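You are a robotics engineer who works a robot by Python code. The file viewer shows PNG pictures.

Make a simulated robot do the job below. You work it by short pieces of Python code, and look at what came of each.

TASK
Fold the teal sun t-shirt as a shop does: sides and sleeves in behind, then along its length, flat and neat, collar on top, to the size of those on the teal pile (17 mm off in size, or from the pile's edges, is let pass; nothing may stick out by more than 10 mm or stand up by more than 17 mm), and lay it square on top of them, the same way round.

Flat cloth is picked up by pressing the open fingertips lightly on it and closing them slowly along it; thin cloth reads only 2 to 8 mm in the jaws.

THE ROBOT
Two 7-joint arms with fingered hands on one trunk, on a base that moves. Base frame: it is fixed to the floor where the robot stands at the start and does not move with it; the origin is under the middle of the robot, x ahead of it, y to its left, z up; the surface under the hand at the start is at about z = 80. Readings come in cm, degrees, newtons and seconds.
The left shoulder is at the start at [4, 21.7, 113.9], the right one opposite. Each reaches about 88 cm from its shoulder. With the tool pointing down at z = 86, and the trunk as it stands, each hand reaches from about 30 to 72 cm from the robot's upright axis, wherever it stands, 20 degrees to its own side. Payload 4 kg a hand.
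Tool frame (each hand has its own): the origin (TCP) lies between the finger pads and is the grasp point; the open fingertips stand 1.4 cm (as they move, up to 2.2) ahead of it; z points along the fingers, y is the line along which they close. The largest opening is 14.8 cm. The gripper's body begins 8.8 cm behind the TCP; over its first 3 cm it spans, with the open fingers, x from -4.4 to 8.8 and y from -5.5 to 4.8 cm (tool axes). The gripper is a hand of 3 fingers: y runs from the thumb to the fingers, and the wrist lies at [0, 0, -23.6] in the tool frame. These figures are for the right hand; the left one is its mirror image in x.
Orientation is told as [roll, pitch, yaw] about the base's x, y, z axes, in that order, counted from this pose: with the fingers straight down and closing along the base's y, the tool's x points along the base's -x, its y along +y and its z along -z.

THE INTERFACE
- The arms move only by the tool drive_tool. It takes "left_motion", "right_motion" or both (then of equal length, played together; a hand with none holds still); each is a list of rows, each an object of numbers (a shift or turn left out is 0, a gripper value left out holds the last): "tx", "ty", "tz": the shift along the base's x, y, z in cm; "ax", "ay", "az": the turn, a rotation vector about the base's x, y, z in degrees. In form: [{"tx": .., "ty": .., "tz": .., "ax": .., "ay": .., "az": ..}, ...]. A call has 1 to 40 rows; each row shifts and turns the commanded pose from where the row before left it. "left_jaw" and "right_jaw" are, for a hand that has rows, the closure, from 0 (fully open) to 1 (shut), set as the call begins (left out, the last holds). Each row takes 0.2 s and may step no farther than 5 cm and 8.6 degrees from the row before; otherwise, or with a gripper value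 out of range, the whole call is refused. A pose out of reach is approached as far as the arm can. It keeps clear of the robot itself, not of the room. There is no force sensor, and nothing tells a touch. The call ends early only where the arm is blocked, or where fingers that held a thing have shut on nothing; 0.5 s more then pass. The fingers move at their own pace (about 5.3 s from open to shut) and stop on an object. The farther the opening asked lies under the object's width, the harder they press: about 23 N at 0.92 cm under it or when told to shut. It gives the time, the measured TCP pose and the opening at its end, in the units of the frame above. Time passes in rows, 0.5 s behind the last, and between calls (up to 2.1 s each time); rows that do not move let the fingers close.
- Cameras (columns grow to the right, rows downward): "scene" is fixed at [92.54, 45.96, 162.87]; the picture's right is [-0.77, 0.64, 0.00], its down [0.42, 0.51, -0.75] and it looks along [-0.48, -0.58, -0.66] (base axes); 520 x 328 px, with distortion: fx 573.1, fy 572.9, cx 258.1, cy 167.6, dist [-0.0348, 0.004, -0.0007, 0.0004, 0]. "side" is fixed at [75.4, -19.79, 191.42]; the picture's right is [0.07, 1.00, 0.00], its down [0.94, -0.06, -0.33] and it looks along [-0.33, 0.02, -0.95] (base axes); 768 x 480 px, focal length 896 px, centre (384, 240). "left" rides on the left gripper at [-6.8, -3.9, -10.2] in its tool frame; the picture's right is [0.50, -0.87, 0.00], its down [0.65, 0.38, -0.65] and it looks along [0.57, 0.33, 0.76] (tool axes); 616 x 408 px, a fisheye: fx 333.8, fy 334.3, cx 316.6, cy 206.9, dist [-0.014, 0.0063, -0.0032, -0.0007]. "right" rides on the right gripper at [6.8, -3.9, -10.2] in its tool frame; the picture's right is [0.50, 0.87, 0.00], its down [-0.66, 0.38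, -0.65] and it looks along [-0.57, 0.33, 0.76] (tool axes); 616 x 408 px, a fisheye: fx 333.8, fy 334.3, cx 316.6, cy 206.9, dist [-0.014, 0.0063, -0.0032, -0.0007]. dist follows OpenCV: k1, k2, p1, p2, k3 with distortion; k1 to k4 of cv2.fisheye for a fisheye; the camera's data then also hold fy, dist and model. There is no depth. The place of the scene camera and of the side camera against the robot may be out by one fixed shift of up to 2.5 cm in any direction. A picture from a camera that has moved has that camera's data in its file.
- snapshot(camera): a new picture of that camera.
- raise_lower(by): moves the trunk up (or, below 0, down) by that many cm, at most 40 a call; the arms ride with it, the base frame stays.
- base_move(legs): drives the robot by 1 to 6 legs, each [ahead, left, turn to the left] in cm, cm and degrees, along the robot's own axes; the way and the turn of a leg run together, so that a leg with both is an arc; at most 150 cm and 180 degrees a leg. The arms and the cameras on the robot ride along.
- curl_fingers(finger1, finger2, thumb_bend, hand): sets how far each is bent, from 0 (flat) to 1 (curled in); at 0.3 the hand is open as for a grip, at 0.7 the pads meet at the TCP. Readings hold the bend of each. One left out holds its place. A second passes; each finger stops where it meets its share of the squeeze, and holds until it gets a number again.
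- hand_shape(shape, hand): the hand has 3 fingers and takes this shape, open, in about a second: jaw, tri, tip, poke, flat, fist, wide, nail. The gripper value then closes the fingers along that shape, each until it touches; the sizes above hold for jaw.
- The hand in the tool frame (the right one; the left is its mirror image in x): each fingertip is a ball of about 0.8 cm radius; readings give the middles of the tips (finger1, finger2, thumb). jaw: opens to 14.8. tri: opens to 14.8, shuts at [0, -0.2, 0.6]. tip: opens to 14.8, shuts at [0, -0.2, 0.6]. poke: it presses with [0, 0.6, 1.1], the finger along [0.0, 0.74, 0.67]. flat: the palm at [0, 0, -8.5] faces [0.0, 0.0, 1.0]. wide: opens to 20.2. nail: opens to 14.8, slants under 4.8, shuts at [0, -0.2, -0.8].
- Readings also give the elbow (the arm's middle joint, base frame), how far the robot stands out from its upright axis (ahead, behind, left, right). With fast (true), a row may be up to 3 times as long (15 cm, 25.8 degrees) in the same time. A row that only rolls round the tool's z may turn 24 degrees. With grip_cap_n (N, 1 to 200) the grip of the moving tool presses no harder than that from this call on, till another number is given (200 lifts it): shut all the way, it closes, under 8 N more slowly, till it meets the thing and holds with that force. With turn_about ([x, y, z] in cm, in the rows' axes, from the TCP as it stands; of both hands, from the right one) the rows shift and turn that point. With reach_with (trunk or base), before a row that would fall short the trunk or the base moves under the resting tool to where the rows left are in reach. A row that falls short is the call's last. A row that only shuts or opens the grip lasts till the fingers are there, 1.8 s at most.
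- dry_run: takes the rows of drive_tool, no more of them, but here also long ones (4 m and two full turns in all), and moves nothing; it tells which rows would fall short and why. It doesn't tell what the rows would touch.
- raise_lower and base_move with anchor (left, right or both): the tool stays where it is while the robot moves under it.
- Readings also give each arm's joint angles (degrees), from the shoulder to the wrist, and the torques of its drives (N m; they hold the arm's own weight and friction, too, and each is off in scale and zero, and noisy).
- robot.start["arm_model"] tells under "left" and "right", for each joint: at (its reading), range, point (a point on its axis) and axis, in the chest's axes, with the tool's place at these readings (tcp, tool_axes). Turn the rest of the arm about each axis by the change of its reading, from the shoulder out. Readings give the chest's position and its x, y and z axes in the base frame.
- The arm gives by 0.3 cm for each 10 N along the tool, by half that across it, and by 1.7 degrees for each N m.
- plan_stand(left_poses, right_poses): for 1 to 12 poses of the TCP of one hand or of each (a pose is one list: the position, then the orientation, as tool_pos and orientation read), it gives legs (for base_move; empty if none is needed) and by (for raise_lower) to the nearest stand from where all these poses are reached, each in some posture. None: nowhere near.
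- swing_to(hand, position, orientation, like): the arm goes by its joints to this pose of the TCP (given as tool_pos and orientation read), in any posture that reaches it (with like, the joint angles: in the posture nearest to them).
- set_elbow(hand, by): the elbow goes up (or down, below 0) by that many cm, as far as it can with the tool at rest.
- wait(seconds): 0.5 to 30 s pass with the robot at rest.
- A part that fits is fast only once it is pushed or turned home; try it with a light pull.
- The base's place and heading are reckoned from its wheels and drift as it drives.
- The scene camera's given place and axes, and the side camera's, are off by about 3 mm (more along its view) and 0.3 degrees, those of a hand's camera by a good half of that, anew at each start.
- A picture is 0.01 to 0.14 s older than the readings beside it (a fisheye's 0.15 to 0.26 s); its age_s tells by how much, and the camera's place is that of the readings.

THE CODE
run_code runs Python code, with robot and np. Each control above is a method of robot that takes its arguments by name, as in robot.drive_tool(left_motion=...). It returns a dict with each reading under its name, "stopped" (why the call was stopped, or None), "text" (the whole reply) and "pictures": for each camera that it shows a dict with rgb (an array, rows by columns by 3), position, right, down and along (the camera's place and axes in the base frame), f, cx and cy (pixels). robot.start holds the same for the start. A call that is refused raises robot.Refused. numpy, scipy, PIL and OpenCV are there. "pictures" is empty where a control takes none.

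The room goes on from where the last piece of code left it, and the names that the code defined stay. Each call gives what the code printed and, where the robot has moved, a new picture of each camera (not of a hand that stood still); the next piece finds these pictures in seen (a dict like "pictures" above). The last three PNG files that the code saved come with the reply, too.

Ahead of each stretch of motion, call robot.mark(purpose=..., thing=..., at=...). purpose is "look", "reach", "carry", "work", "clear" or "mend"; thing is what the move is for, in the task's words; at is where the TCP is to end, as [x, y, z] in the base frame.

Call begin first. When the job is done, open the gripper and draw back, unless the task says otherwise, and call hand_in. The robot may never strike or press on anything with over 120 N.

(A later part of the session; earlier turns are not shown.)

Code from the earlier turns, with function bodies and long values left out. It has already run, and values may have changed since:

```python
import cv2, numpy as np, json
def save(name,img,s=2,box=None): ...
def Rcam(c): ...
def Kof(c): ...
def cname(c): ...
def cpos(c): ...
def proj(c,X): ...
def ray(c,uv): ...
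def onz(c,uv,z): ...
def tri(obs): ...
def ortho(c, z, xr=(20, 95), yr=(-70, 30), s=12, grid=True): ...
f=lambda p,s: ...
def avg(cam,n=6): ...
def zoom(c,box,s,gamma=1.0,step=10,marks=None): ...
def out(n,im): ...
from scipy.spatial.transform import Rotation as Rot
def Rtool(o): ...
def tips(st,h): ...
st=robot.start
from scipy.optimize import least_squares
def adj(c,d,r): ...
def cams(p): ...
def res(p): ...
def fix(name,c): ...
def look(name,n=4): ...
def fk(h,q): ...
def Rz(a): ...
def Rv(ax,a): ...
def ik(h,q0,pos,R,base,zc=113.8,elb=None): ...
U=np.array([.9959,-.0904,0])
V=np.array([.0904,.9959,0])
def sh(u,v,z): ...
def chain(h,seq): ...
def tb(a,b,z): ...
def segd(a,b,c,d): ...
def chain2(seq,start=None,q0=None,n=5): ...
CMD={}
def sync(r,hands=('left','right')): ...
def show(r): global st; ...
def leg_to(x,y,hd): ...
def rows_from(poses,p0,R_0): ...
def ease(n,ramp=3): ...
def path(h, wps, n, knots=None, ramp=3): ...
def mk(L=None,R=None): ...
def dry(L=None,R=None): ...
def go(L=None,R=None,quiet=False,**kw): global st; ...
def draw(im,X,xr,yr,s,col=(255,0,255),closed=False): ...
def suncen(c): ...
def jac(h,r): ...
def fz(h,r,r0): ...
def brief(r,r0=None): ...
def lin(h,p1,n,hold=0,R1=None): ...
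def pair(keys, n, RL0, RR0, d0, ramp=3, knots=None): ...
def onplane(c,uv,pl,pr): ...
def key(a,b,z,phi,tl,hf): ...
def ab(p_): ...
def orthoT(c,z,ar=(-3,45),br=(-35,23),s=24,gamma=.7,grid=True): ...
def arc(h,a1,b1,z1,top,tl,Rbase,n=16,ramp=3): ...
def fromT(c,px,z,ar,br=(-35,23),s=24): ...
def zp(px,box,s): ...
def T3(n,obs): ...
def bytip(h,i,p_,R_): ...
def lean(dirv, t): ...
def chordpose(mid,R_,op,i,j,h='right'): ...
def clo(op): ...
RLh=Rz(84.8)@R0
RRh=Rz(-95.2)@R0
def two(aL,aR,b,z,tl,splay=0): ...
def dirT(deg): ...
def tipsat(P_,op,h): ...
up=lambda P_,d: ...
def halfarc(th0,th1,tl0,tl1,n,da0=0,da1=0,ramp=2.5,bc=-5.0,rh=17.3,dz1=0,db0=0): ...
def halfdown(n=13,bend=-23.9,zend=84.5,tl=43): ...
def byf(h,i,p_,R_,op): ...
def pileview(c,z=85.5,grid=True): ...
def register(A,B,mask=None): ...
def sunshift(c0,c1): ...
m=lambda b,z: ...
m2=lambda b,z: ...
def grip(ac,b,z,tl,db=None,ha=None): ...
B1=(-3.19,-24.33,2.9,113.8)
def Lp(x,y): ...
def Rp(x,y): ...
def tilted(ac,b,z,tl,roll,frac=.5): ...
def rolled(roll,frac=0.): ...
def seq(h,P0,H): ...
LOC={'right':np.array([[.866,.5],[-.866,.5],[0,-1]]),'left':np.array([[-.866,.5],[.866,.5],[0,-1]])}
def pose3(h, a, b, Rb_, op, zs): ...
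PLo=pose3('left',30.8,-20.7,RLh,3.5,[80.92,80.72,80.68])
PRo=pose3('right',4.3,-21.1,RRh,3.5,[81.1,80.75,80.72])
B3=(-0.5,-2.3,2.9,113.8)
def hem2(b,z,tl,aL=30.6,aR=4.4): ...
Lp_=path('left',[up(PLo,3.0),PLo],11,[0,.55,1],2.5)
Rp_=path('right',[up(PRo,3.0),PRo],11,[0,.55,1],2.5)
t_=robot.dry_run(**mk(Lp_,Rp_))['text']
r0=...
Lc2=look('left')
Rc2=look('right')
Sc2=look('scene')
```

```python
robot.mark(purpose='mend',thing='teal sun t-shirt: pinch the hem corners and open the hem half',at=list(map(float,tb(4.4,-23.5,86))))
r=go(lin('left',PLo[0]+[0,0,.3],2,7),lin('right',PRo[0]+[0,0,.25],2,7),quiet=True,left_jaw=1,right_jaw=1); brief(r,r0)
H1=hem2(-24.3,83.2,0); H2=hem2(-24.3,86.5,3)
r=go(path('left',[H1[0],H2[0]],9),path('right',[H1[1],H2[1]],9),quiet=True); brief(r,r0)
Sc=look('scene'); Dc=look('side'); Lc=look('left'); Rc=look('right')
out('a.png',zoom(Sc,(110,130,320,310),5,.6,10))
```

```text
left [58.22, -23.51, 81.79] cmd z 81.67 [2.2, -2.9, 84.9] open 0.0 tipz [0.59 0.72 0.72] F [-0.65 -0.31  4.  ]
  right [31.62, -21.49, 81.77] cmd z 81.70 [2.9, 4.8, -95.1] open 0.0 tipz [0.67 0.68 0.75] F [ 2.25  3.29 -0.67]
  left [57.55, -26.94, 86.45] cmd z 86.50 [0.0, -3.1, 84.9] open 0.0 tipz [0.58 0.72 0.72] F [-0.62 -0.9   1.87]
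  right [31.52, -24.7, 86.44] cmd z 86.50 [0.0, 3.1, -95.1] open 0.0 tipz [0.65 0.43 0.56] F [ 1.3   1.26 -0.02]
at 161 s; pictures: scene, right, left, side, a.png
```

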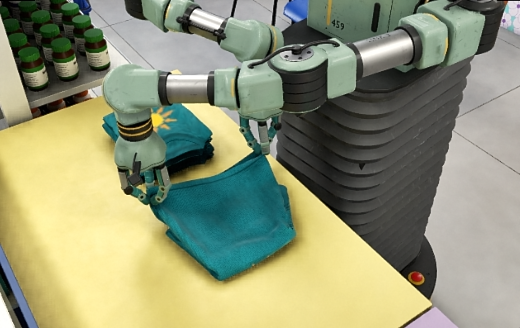

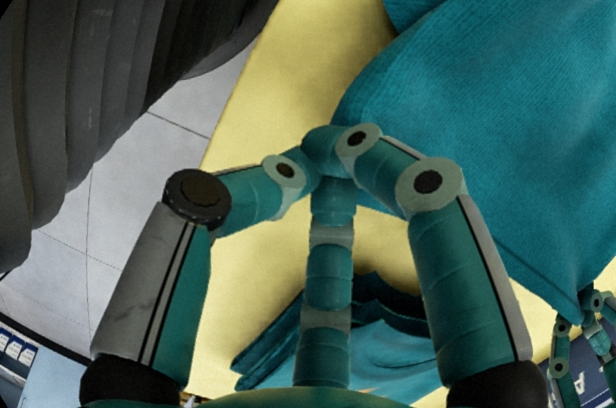

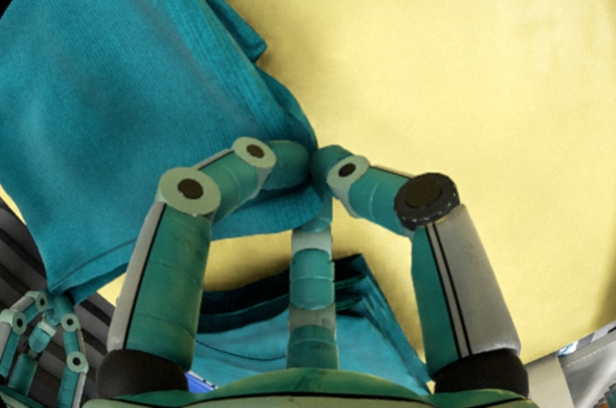

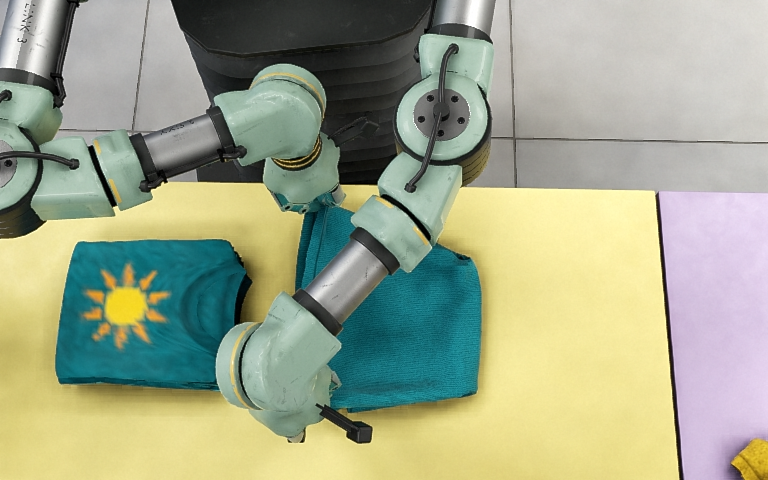

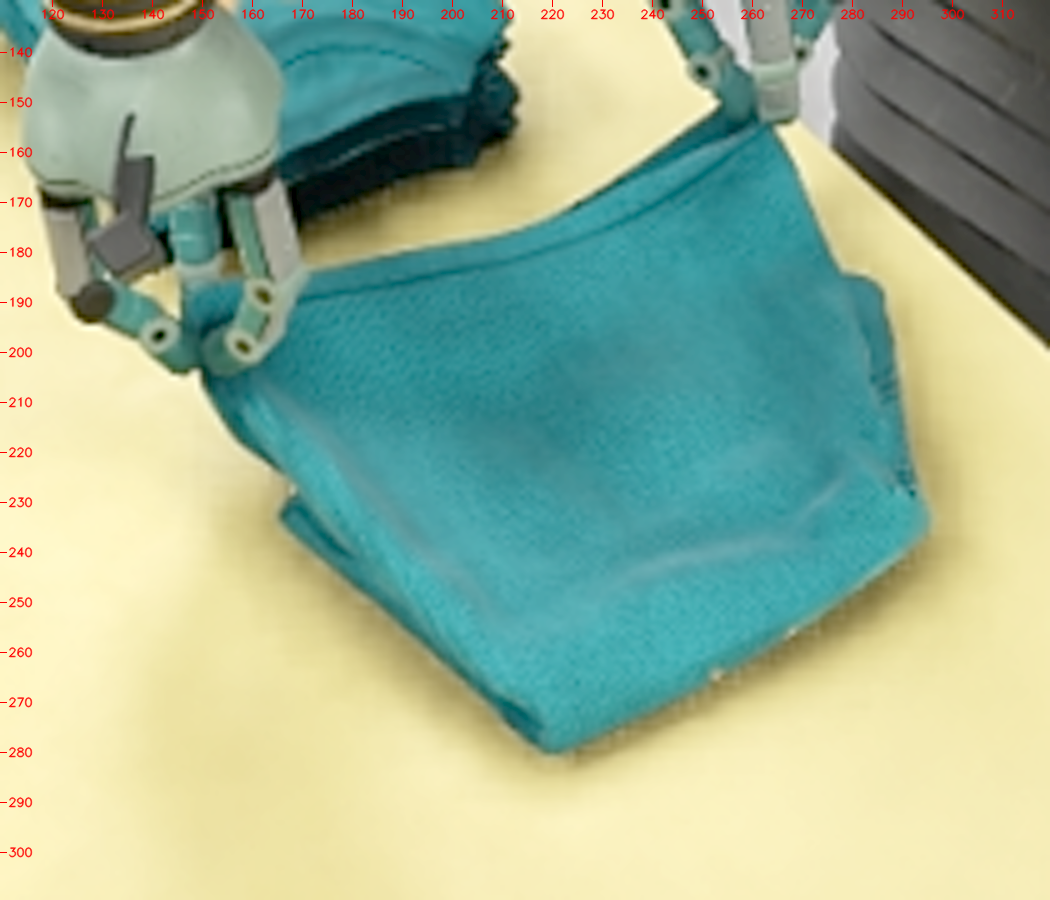

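```python
H=[hem2(-21.5,93,6),hem2(-14,99,8),hem2(-5.5,100.5,10)]
Lp_=path('left',[x[0] for x in H],15); Rp_=path('right',[x[1] for x in H],15)
t_=robot.dry_run(**mk(Lp_,Rp_))['text']; print(t_[:400])
if t_.startswith('every row'):
    robot.mark(purpose='mend',thing='teal sun t-shirt: open the hem half',at=list(map(float,H[-1][1][0])))
    r=go(Lp_,Rp_,quiet=True); brief(r)
    Sc=look('scene'); Dc=look('side'); Lc=look('left'); Rc=look('right')
    out('a.png',zoom(Sc,(110,70,340,310),4.4,.6,10))
    out('b.png',orthoT(Dc,80.5,(-3,38),(-36,10),24))
    out('c.png',np.vstack([zoom(Lc,(0,0,616,408),1.6,.6,20),zoom(Rc,(0,0,616,408),1.6,.6,20)]))
```

```text
every row is in reach
left fingertips at the last pose, as now bent (base frame): [[58.9, -7.1, 100.1], [58.7, -8.7, 99.6], [60.0, -8.1, 99.8]]
right fingertips at the last pose, as now bent (base frame): [[33.0, -4.8, 100.1], [33.9, -5.6, 100.1], [32.8, -5.7, 99.9]]
  left [59.33, -8.21, 100.47] cmd z 100.50 [0.2, -9.9, 84.8] open 0.0 tipz [0.58 0.8  0.72] F 
  right [33.25, -5.88, 100.45] cmd z 100.50 [-0.1, 9.9, -95.0] open 0.0 tipz [0.65 0.43 0.56] F
at 168 s; pictures: scene, right, left, side, a.png, b.png, c.png
```

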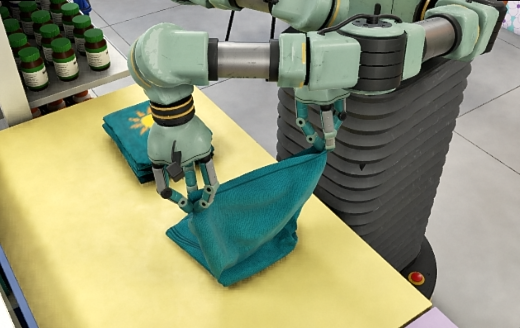

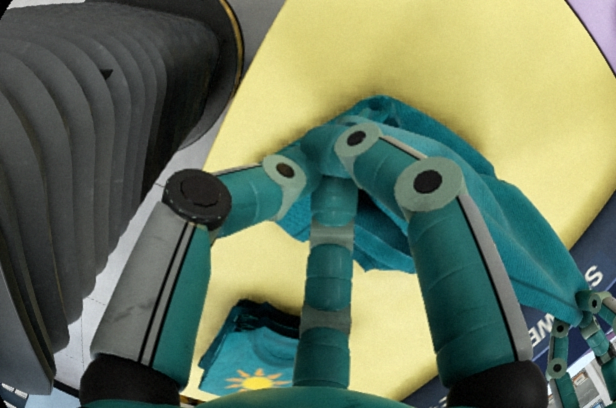

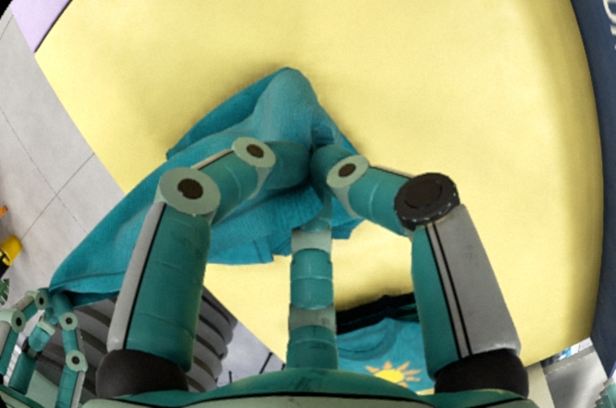

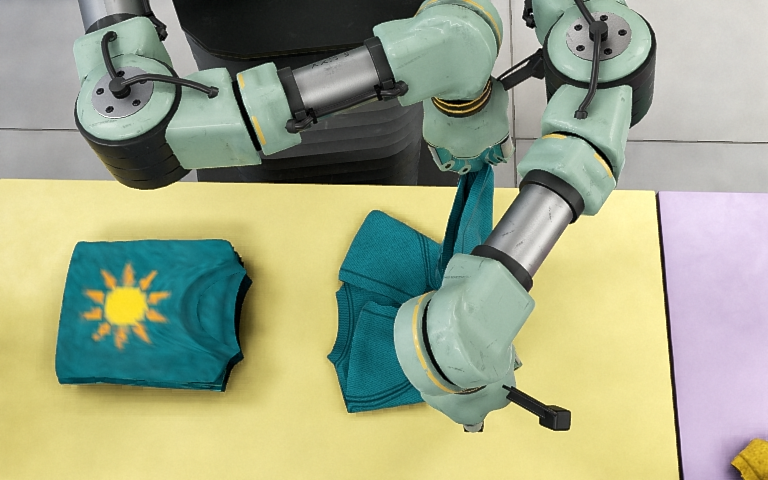

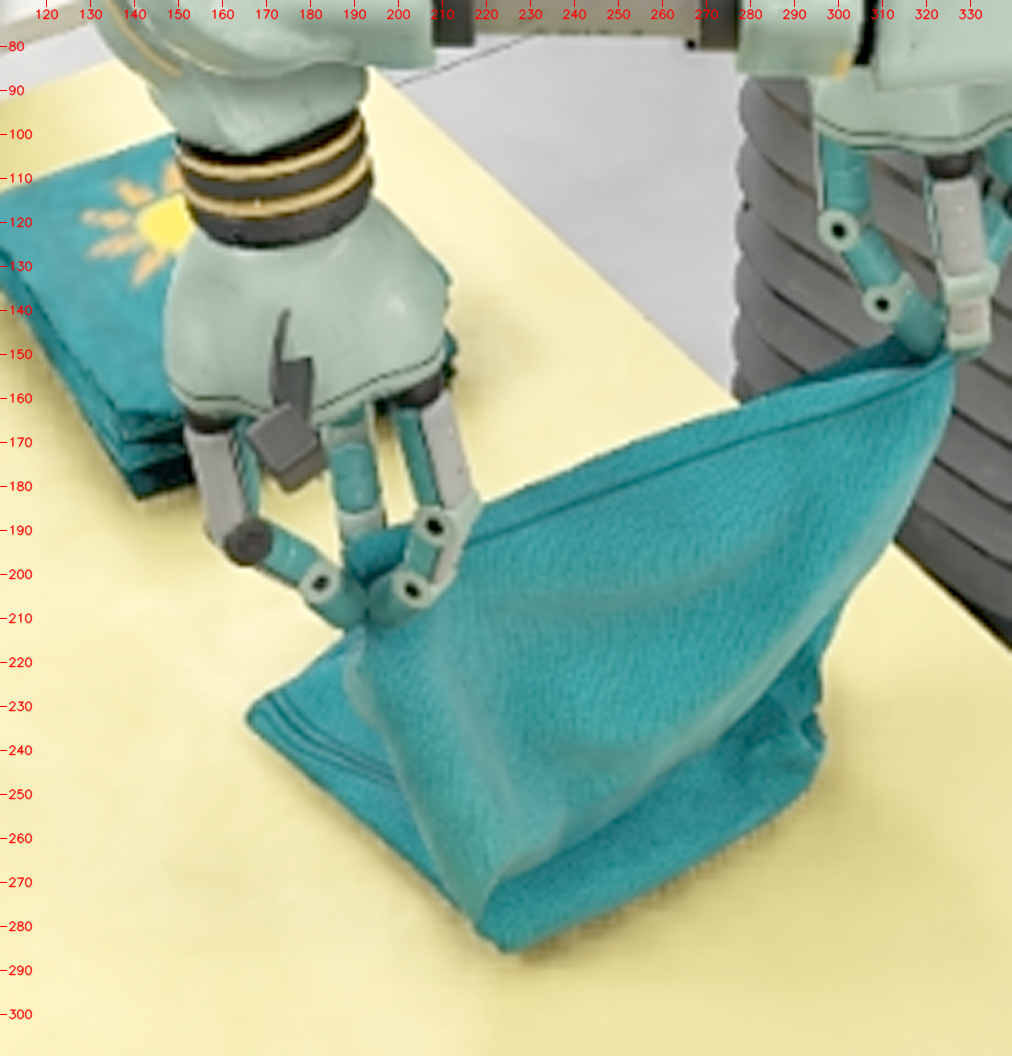

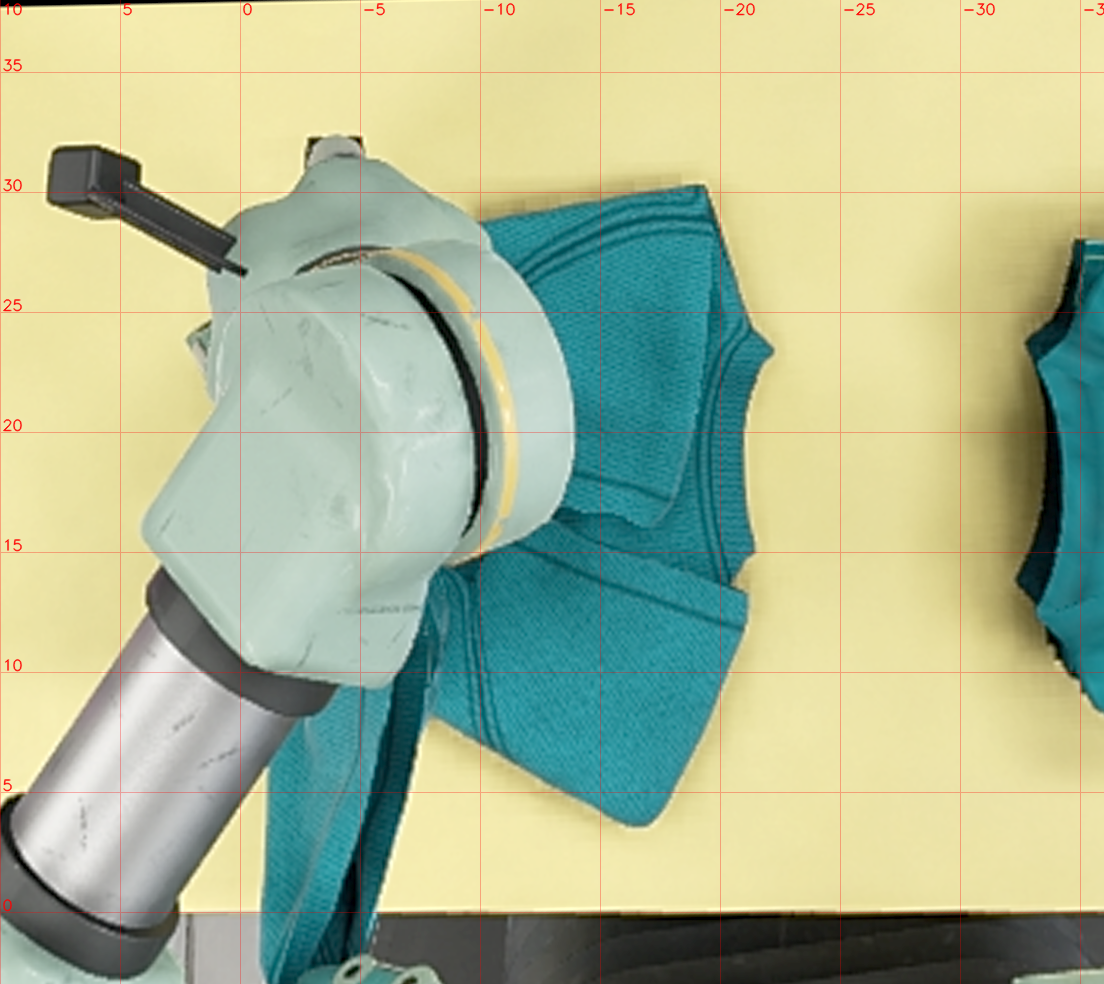

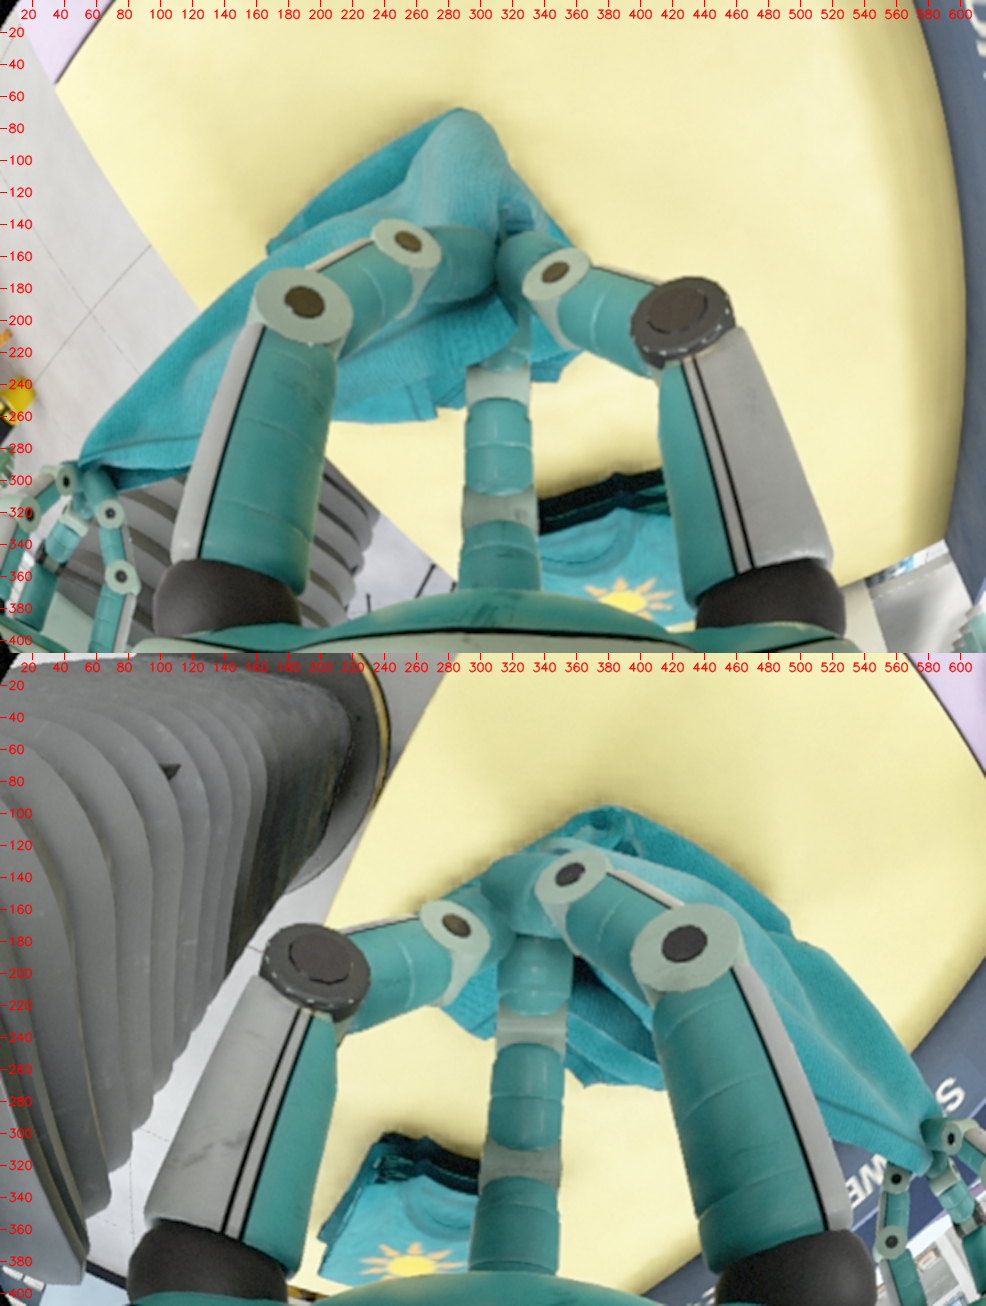

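```python
T3('lilac corner',[(Sc,(434.5,306.5)),(Dc,(659.5,191.5))]); T3('yellow corner',[(Sc,(431.5,305)),(Dc,(655.5,190.5))])
def hem3(b,z,tl,aL=30.6,aR=4.4,sL=0,sR=0): return (tb(aL,b,z),lean(V,tl)@lean(U,sL)@RLh),(tb(aR,b,z),lean(V,tl)@lean(U,sR)@RRh)
for B3 in [(-0.5,-2.3,2.9,113.8),(-0.3,0,2.9,113.8)]:
    chain2([('top',*hem3(1,100,12,sL=6),B1),('base',*hem3(1,100,12,sL=6),B3),('dn',*hem3(13,94,4,31,4.8),B3),('end',*hem3(21,82.3,0,31.3,5.1),B3),('in',*hem3(21,85.5,0,26,10.5,-10,10),B3),('in2',*hem3(21,82.5,0,22.5,14.3,-18,18),B3)])
```

```text
lilac corner [-0.02 21.49 80.08] [0.03, 0.03]
yellow corner [-0.08 20.94 79.93] [0.16, 0.16]
top   left   [ 109.   18. -113.   63. -111.  103.   -0.] err 0.0/0.0 elb [ 33.   8. 125.] reach 58.2 gap 10/10
top   right  [ 109.  -14.  -95.   82.  -98.   85. -102.] err 0.0/0.0 elb [ 34. -32. 125.] reach 52.9 gap 10/10
base  left   [ 108.   -9. -111.   48. -109.  109.   10.] err 0.0/0.0 elb [ 37.  13. 124.] reach 61.2 gap 15/12
base  right  [ 109.   20.  -92.  125. -102.   86.  -92.] err 0.0/0.0 elb [ 38. -32. 125.] reach 36.0 gap 15/12
dn    left   [ 103.    8. -114.   54. -100.   99.    4.] err 0.0/0.0 elb [ 38.  24. 121.] reach 60.0 gap 13/13
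dn    right  [ 104.   -4.  -99.  100. -105.   89.  -95.] err 0.0/0.0 elb [ 39. -16. 123.] reach 46.3 gap 13/13
end   left   [  92.   15. -118.   52.  -95.   84.   -0.] err 0.0/0.0 elb [ 38.  29. 114.] reach 60.6 gap 11/11
end   right  [  92.  -21. -108.   75. -108.   86. -102.] err 0.0/0.0 elb [ 37.  -6. 114.] reach 55.0 gap 11/11
in    left   [  96.   18. -117.   59.  -96.   97.   -3.] err 0.0/0.0 elb [ 37.  30. 116.] reach 59.1 gap 11/11
in    right  [  95.  -20. -107.   74. -116.   90. -104.] err 0.0/0.0 elb [ 37.  -7. 116.] reach 55.3 gap 11/11
in2   left   [  93.   18. -118.   58.  -96.  102.   -6.] err 0.0/0.0 elb [ 37.  30. 114.] reach 59.2 gap 11/11
in2   right  [  91.  -21. -110.   71. -126.   88. -102.] err 0.0/0.0 elb [ 37.  -6. 114.] reach 56.1 gap 11/11
top   left   [ 109.   18. -113.   63. -111.  103.   -0.] err 0.0/0.0 elb [ 33.   8. 125.] reach 58.2 gap 10/10
top   right  [ 109.  -14.  -95.   82.  -98.   85. -102.] err 0.0/0.0 elb [ 34. -32. 125.] reach 52.9 gap 10/10
base  left   [ 107.  -13. -111.   43. -109.  110.    8.] err 0.0/0.0 elb [ 37.  13. 123.] reach 62.0 gap 15/12
base  right  [ 109.   24.  -93.  128. -102.   86.  -93.] err 0.0/0.0 elb [ 38. -32. 125.] reach 34.6 gap 15/12
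dn    left   [ 103.    5. -114.   53. -100.  100.    5.] err 0.0/0.0 elb [ 38.  24. 121.] reach 60.3 gap 13/13
dn    right  [ 104.   -1.  -98.  105. -105.   89.  -94.] err 0.0/0.0 elb [ 40. -16. 123.] reach 44.5 gap 13/13
end   left   [  92.   13. -118.   52.  -95.   84.    2.] err 0.0/0.0 elb [ 38.  30. 114.] reach 60.5 gap 12/12
end   right  [  93.  -17. -109.   81. -108.   84.  -99.] err 0.0/0.0 elb [ 38.  -6. 115.] reach 53.1 gap 12/12
in    left   [  96.   16. -117.   59.  -95.   97.   -0.] err 0.0/0.0 elb [ 38.  31. 116.] reach 59.0 gap 11/11
in    right  [  96.  -17. -108.   80. -116.   89. -101.] err 0.0/0.0 elb [ 38.  -6. 117.] reach 53.4 gap 11/11
in2   left   [  93.   16. -118.   59.  -95.  102.   -3.] err 0.0/0.0 elb [ 38.  31. 114.] reach 59.1 gap 12/11
in2   right  [  93.  -18. -111.   78. -126.   87.  -98.] err 0.0/0.0 elb [ 38.  -6. 115.] reach 54.2 gap 12/11
at 168 s; pictures: none, as the robot has not moved
```

```python
B3=(-0.3,0,2.9,113.8)
T_=hem3(0.5,100,12,sL=5)
Lp_=path('left',[T_[0]],6,ramp=2); Rp_=path('right',[T_[1]],6,ramp=2)
t_=robot.dry_run(**mk(Lp_,Rp_))['text']; print(t_[:400])
if t_.startswith('every row'):
    robot.mark(purpose='mend',thing='teal sun t-shirt: open the hem half',at=list(map(float,tb(5,20.5,82.5))))
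    r=go(Lp_,Rp_,quiet=True)
    lg=leg_to(*B3[:3]); print(lg)
    r=robot.base_move(legs=[lg],anchor='both'); sync(r); show(r)
    H=[hem3(9,97.5,6,30.8,4.6),hem3(16.5,91,2,31.1,4.9),hem3(20.3,82.8,0,31.3,5.1)]
    Lp_=path('left',[x[0] for x in H],16); Rp_=path('right',[x[1] for x in H],16)
    t_=robot.dry_run(**mk(Lp_,Rp_))['text']; print(t_[:400])
    if t_.startswith('every row') and not r['stopped']:
        r=go(Lp_,Rp_,quiet=True); brief(r)
        Sc=look('scene'); Dc=look('side'); Lc=look('left'); Rc=look('right')
        out('a.png',zoom(Sc,(150,150,440,328),4,.6,10))
        out('b.png',orthoT(Dc,80.5,(-3,38),(-27,27),22))
        out('c.png',np.vstack([zoom(Lc,(0,0,616,408),1.6,.6,20),zoom(Rc,(0,0,616,408),1.6,.6,20)]))
```

```text
every row is in reach
left fingertips at the last pose, as now bent (base frame): [[59.5, -1.1, 99.6], [59.2, -2.7, 99.0], [60.6, -2.1, 99.4]]
right fingertips at the last pose, as now bent (base frame): [[33.5, 1.2, 99.6], [34.5, 0.4, 99.6], [33.3, 0.3, 99.4]]
[4.12, 24.15, 0.0]
t 176.5 stopped None base [-0.34, 0.15, 3.1] chest z 113.81
  left [59.72, -2.47, 99.96] [-4.6, -12.0, 84.7] cmd [59.72 -2.47 99.96] open 0.0 bend [0.68, 0.69, 0.7]
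    q [103.3, -12.5, -98.7, 42.4, -125.4, 119.7, 3.8] tq [11.92, 1.69, 7.38, -2.31, 0.06, -0.04, -0.11] elb [37.2, 12.7, 121.5]
    tips [[-0.96, 0.5, 0.58], [0.74, 0.58, 0.8], [0.03, -0.76, 0.72]] z [99.55 98.98 99.31]
  right [33.7, -0.14, 100.0] [-0.1, 12.3, -95.1] cmd [ 33.7   -0.14 100.  ] open 0.0 bend [0.7, 0.73, 0.7]
    q [98.6, 24.1, -79.0, 129.6, -112.0, 102.4, -96.8] tq [13.6, -0.27, 5.88, -0.52, 0.05, -0.17, -0.15] elb [39.4, -31.9, 119.6]
    tips [[0.89, -0.34, 0.65], [0.26, 0.71, 0.43], [0.08, -0.37, 0.56]] z [99.56 99.63 99.47]
every row is in reach
left fingertips at the last pose, as now bent (base frame): [[61.9, 18.7, 82.2], [61.7, 17.0, 82.0], [63.0, 17.6, 82.1]]
right fingertips at the last pose, as now bent (base frame): [[36.0, 21.0, 82.2], [37.0, 20.2, 82.4], [35.8, 20.0, 82.2]]
  left [62.32, 17.65, 82.79] cmd z 82.80 [0.1, -0.1, 84.7] open 0.0 tipz [0.58 0.8  0.72] F 
  right [36.24, 19.95, 82.75] cmd z 82.80 [0.0, 0.3, -94.9] open 0.0 tipz [0.65 0.43 0.42] F
at 181 s; pictures: scene, right, left, side, a.png, b.png, c.png
```

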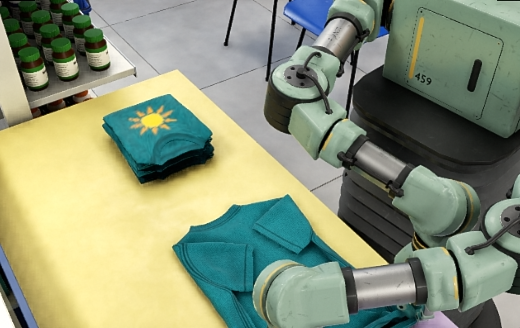

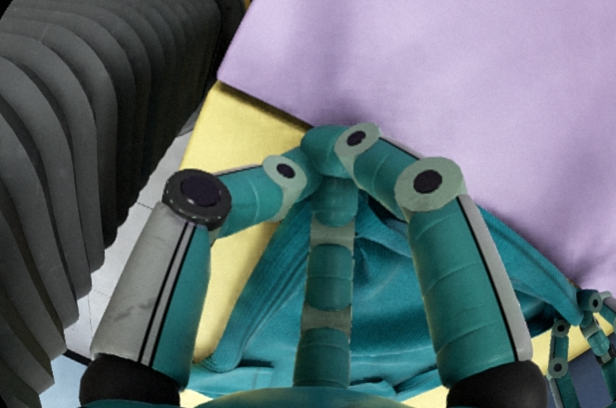

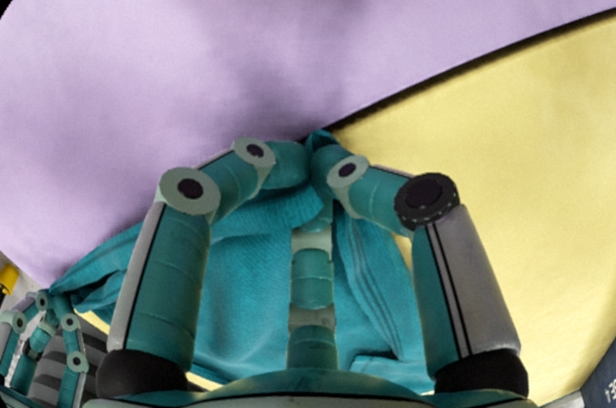

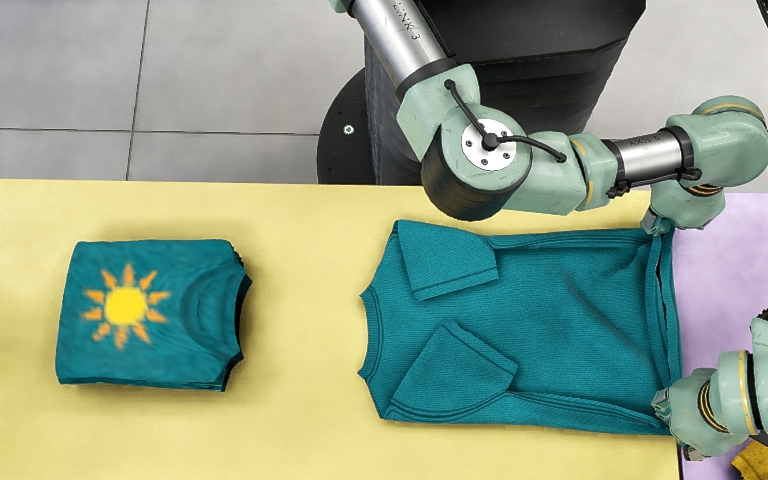

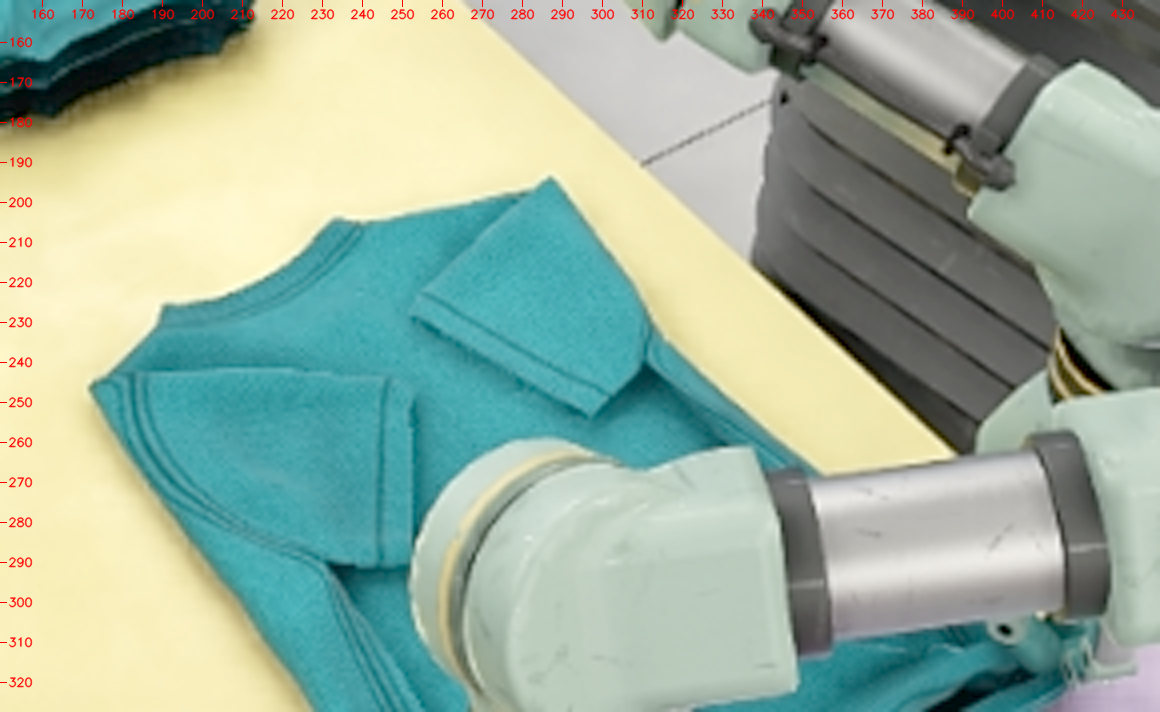

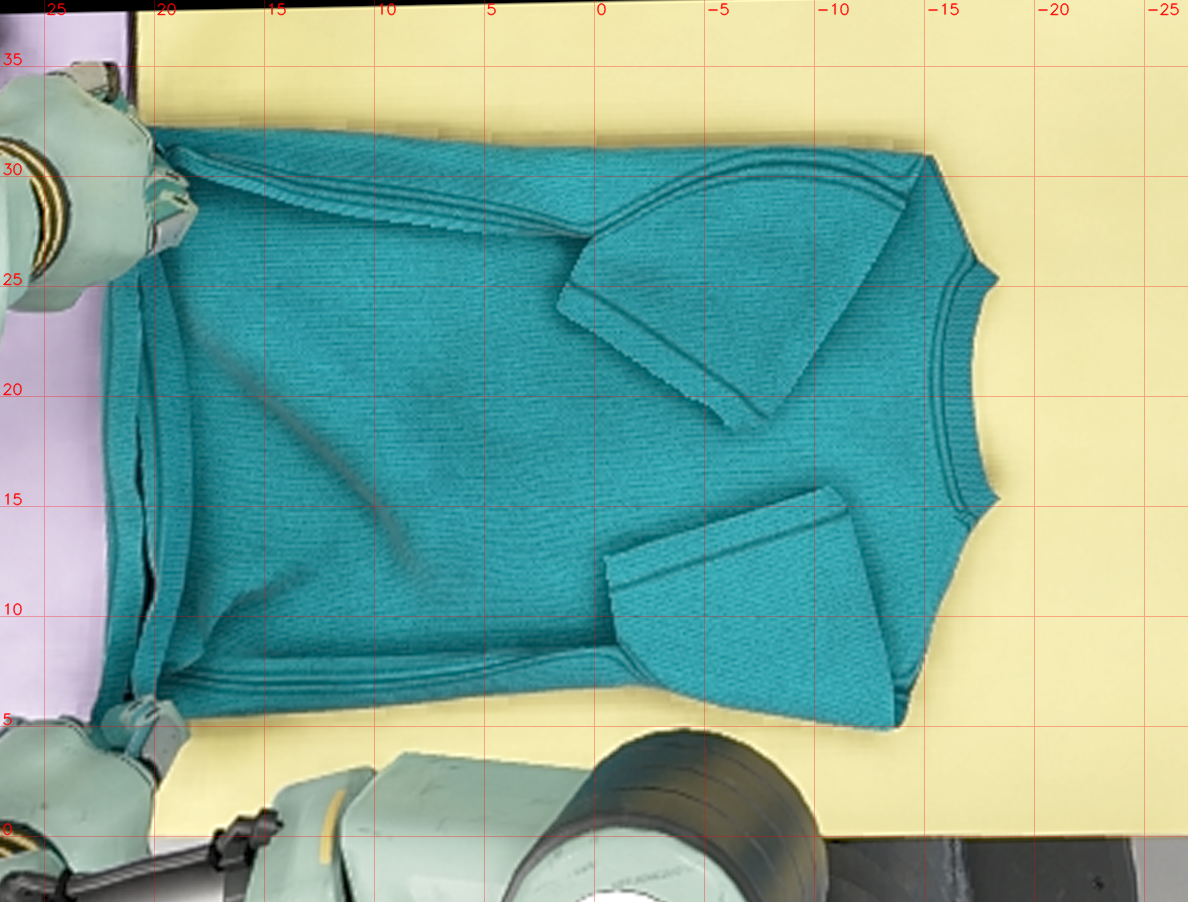

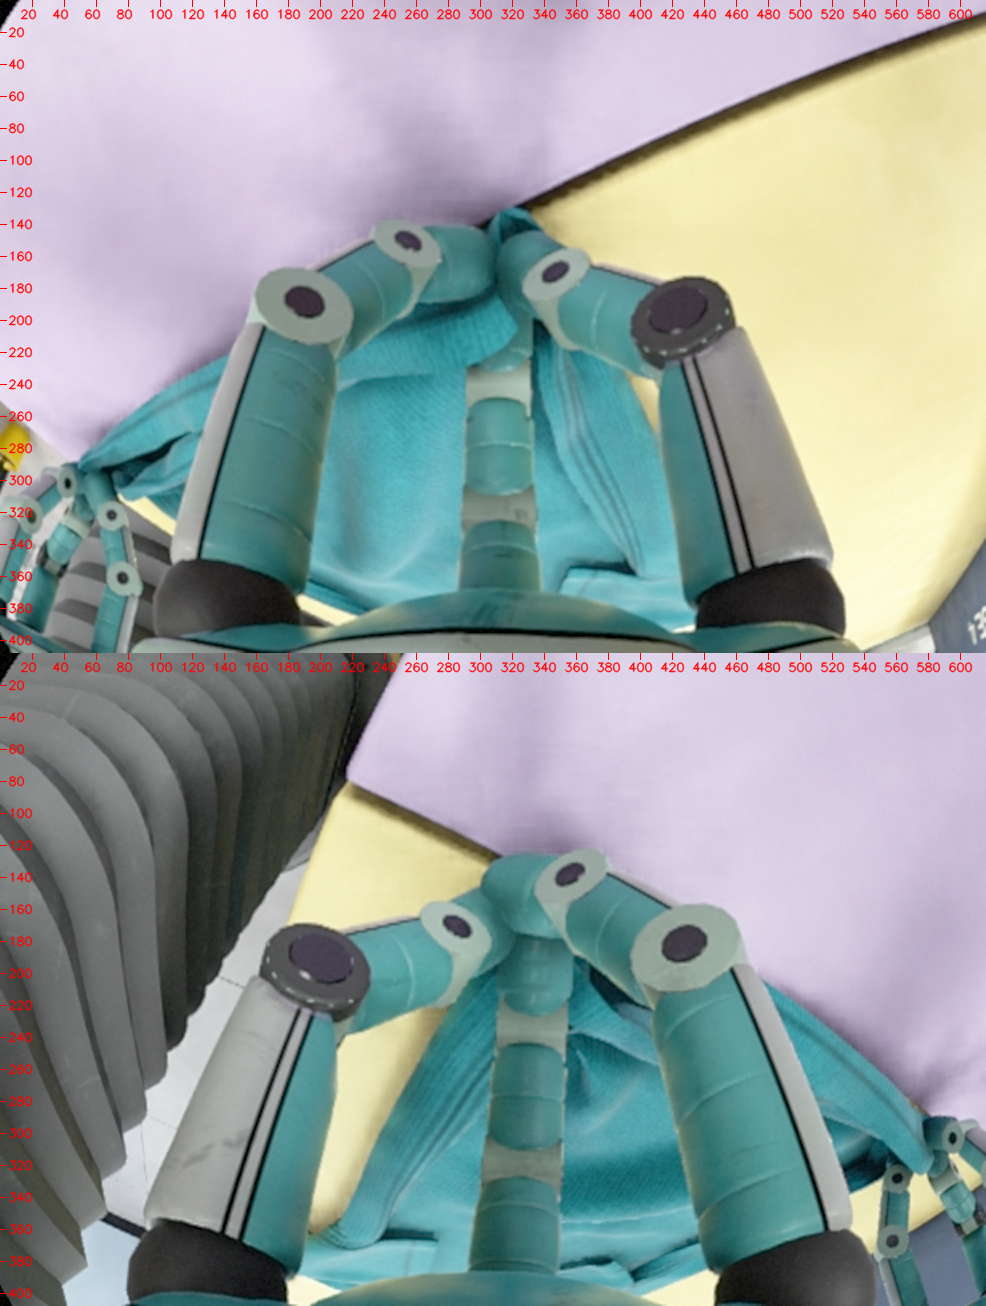

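```python
def seqp(h,segs):
    # segs: list of (waypoints, n, knots, ramp) played one after the other
    sv=CMD[h]; o=[]
    for wps,n,kn_,rp in segs:
        o+=path(h,wps,n,kn_,rp); CMD[h]=o[-1]
    CMD[h]=sv; return o
A_=hem3(22.8,82.7,-3,32.0,4.6); B_=hem3(23.3,87.5,0,31.5,5.5)
Lp_=seqp('left',[([A_[0]],8,None,2),([B_[0],(tb(29.5,22,91),RLh)],18,[0,.3,1],2.5)])
Rp_=seqp('right',[([A_[1]],8,None,2),([B_[1],(tb(9,10,93),RRh),(tb(13,-5,92),RRh)],18,[0,.28,.65,1],2.5)])
t_=robot.dry_run(**mk(Lp_,Rp_))['text']; print(t_[:500])
if t_.startswith('every row'):
    robot.mark(purpose='mend',thing='teal sun t-shirt: far side flap and sleeve',at=list(map(float,tb(13,-5,92))))
    r=go(Lp_,Rp_,quiet=True,left_jaw=clo(3.5),right_jaw=clo(3.5)); brief(r)
    Sc=look('scene'); Dc=look('side'); Lc=look('left'); Rc=look('right')
    out('a.png',zoom(Sc,(150,150,440,328),4,.6,10))
    out('b.png',orthoT(Dc,80.5,(-3,38),(-22,32),22))
    out('c.png',np.vstack([zoom(Lc,(0,0,616,408),1.6,.6,20),zoom(Rc,(0,0,616,408),1.6,.6,20)]))
```

```text
every row is in reach
left fingertips at the last pose, as now bent (base frame): [[60.2, 20.5, 90.4], [60.0, 18.8, 90.2], [61.3, 19.4, 90.3]]
right fingertips at the last pose, as now bent (base frame): [[41.6, -4.9, 91.4], [42.6, -5.7, 91.6], [41.5, -5.9, 91.5]]
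  left [60.65, 19.41, 90.99] cmd z 91.00 [0.0, 0.1, 84.6] open 3.46 tipz [0.64 0.67 0.59] F 
  right [41.83, -5.89, 91.96] cmd z 92.00 [0.3, -0.3, -95.0] open 3.47 tipz [0.64 0.64 0.63] F
at 188 s; pictures: scene, right, left, side, a.png, b.png, c.png
```

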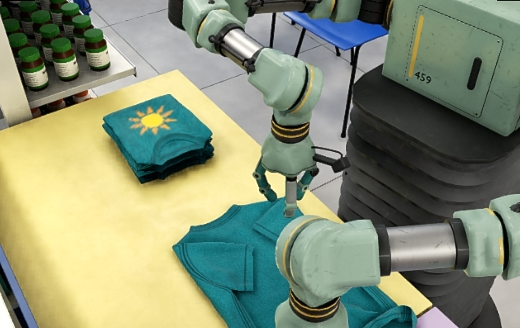

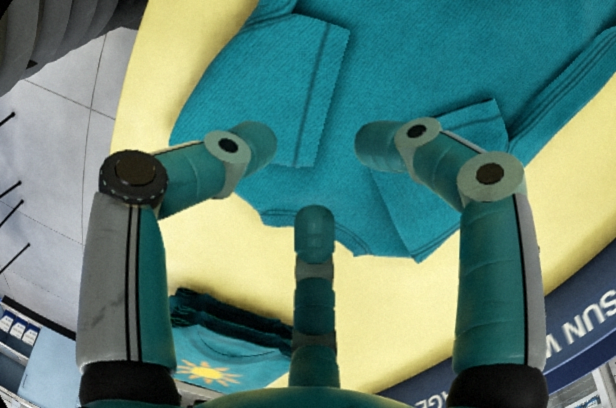

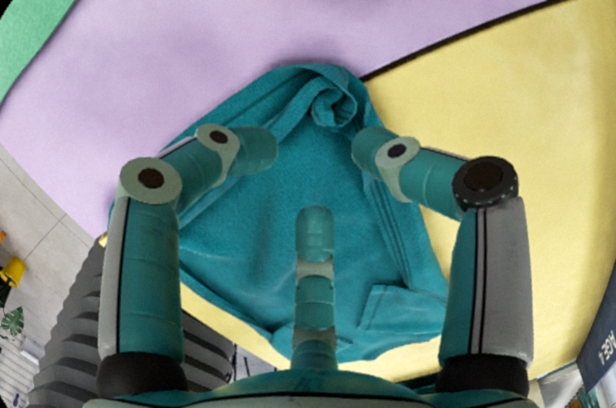

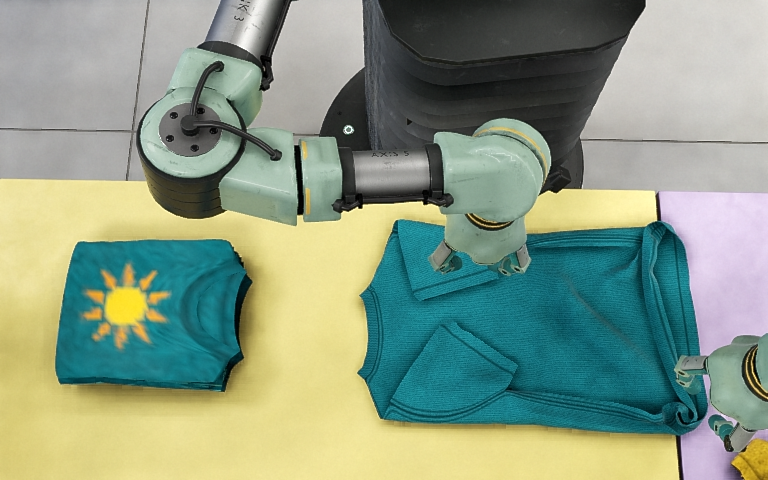

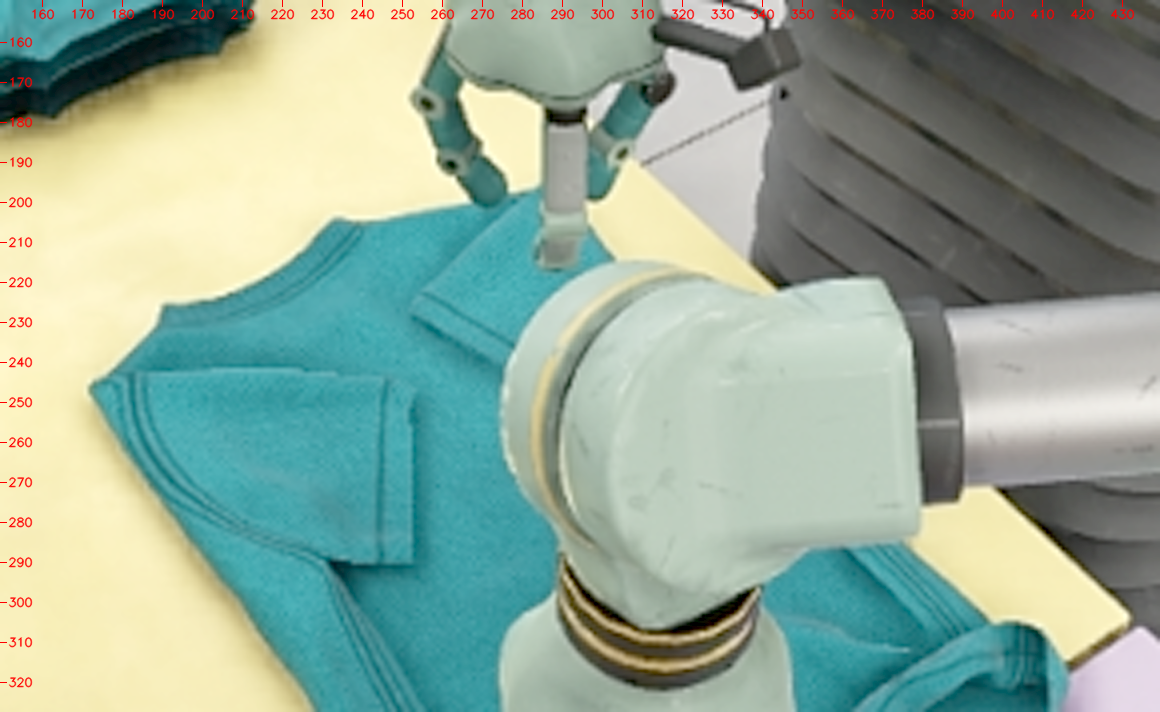

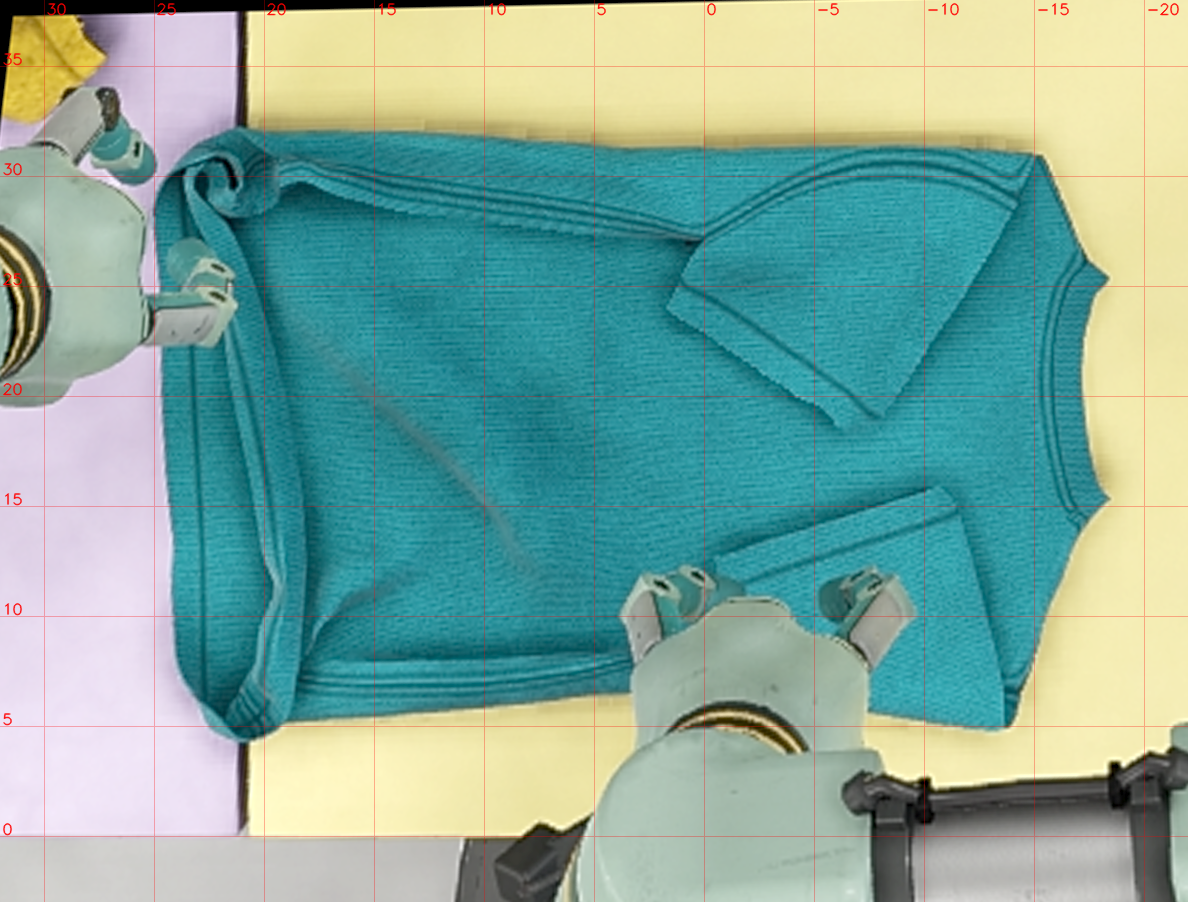

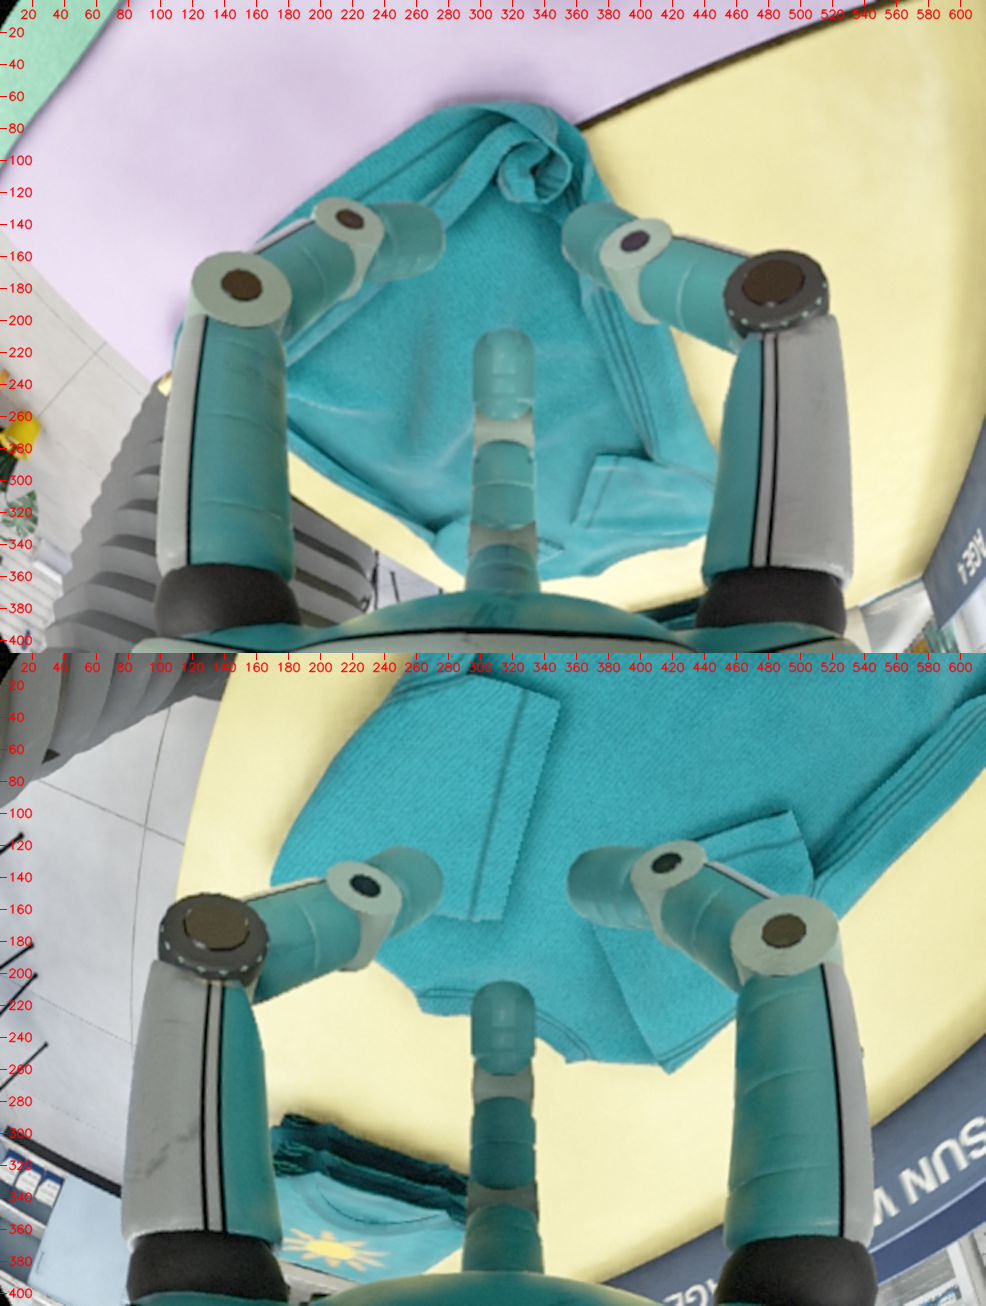

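```python
Dc=look('side',8); Lc=look('left',8)
out('a.png',zoom(Dc,(620,205,720,450),5,.6,10))
out('b.png',zoom(Lc,(220,40,410,210),6,.6,10))
out('c.png',zoom(Sc,(340,280,440,328),10,.6,10))
```

```text
at 188 s; pictures: a.png, b.png, c.png
```

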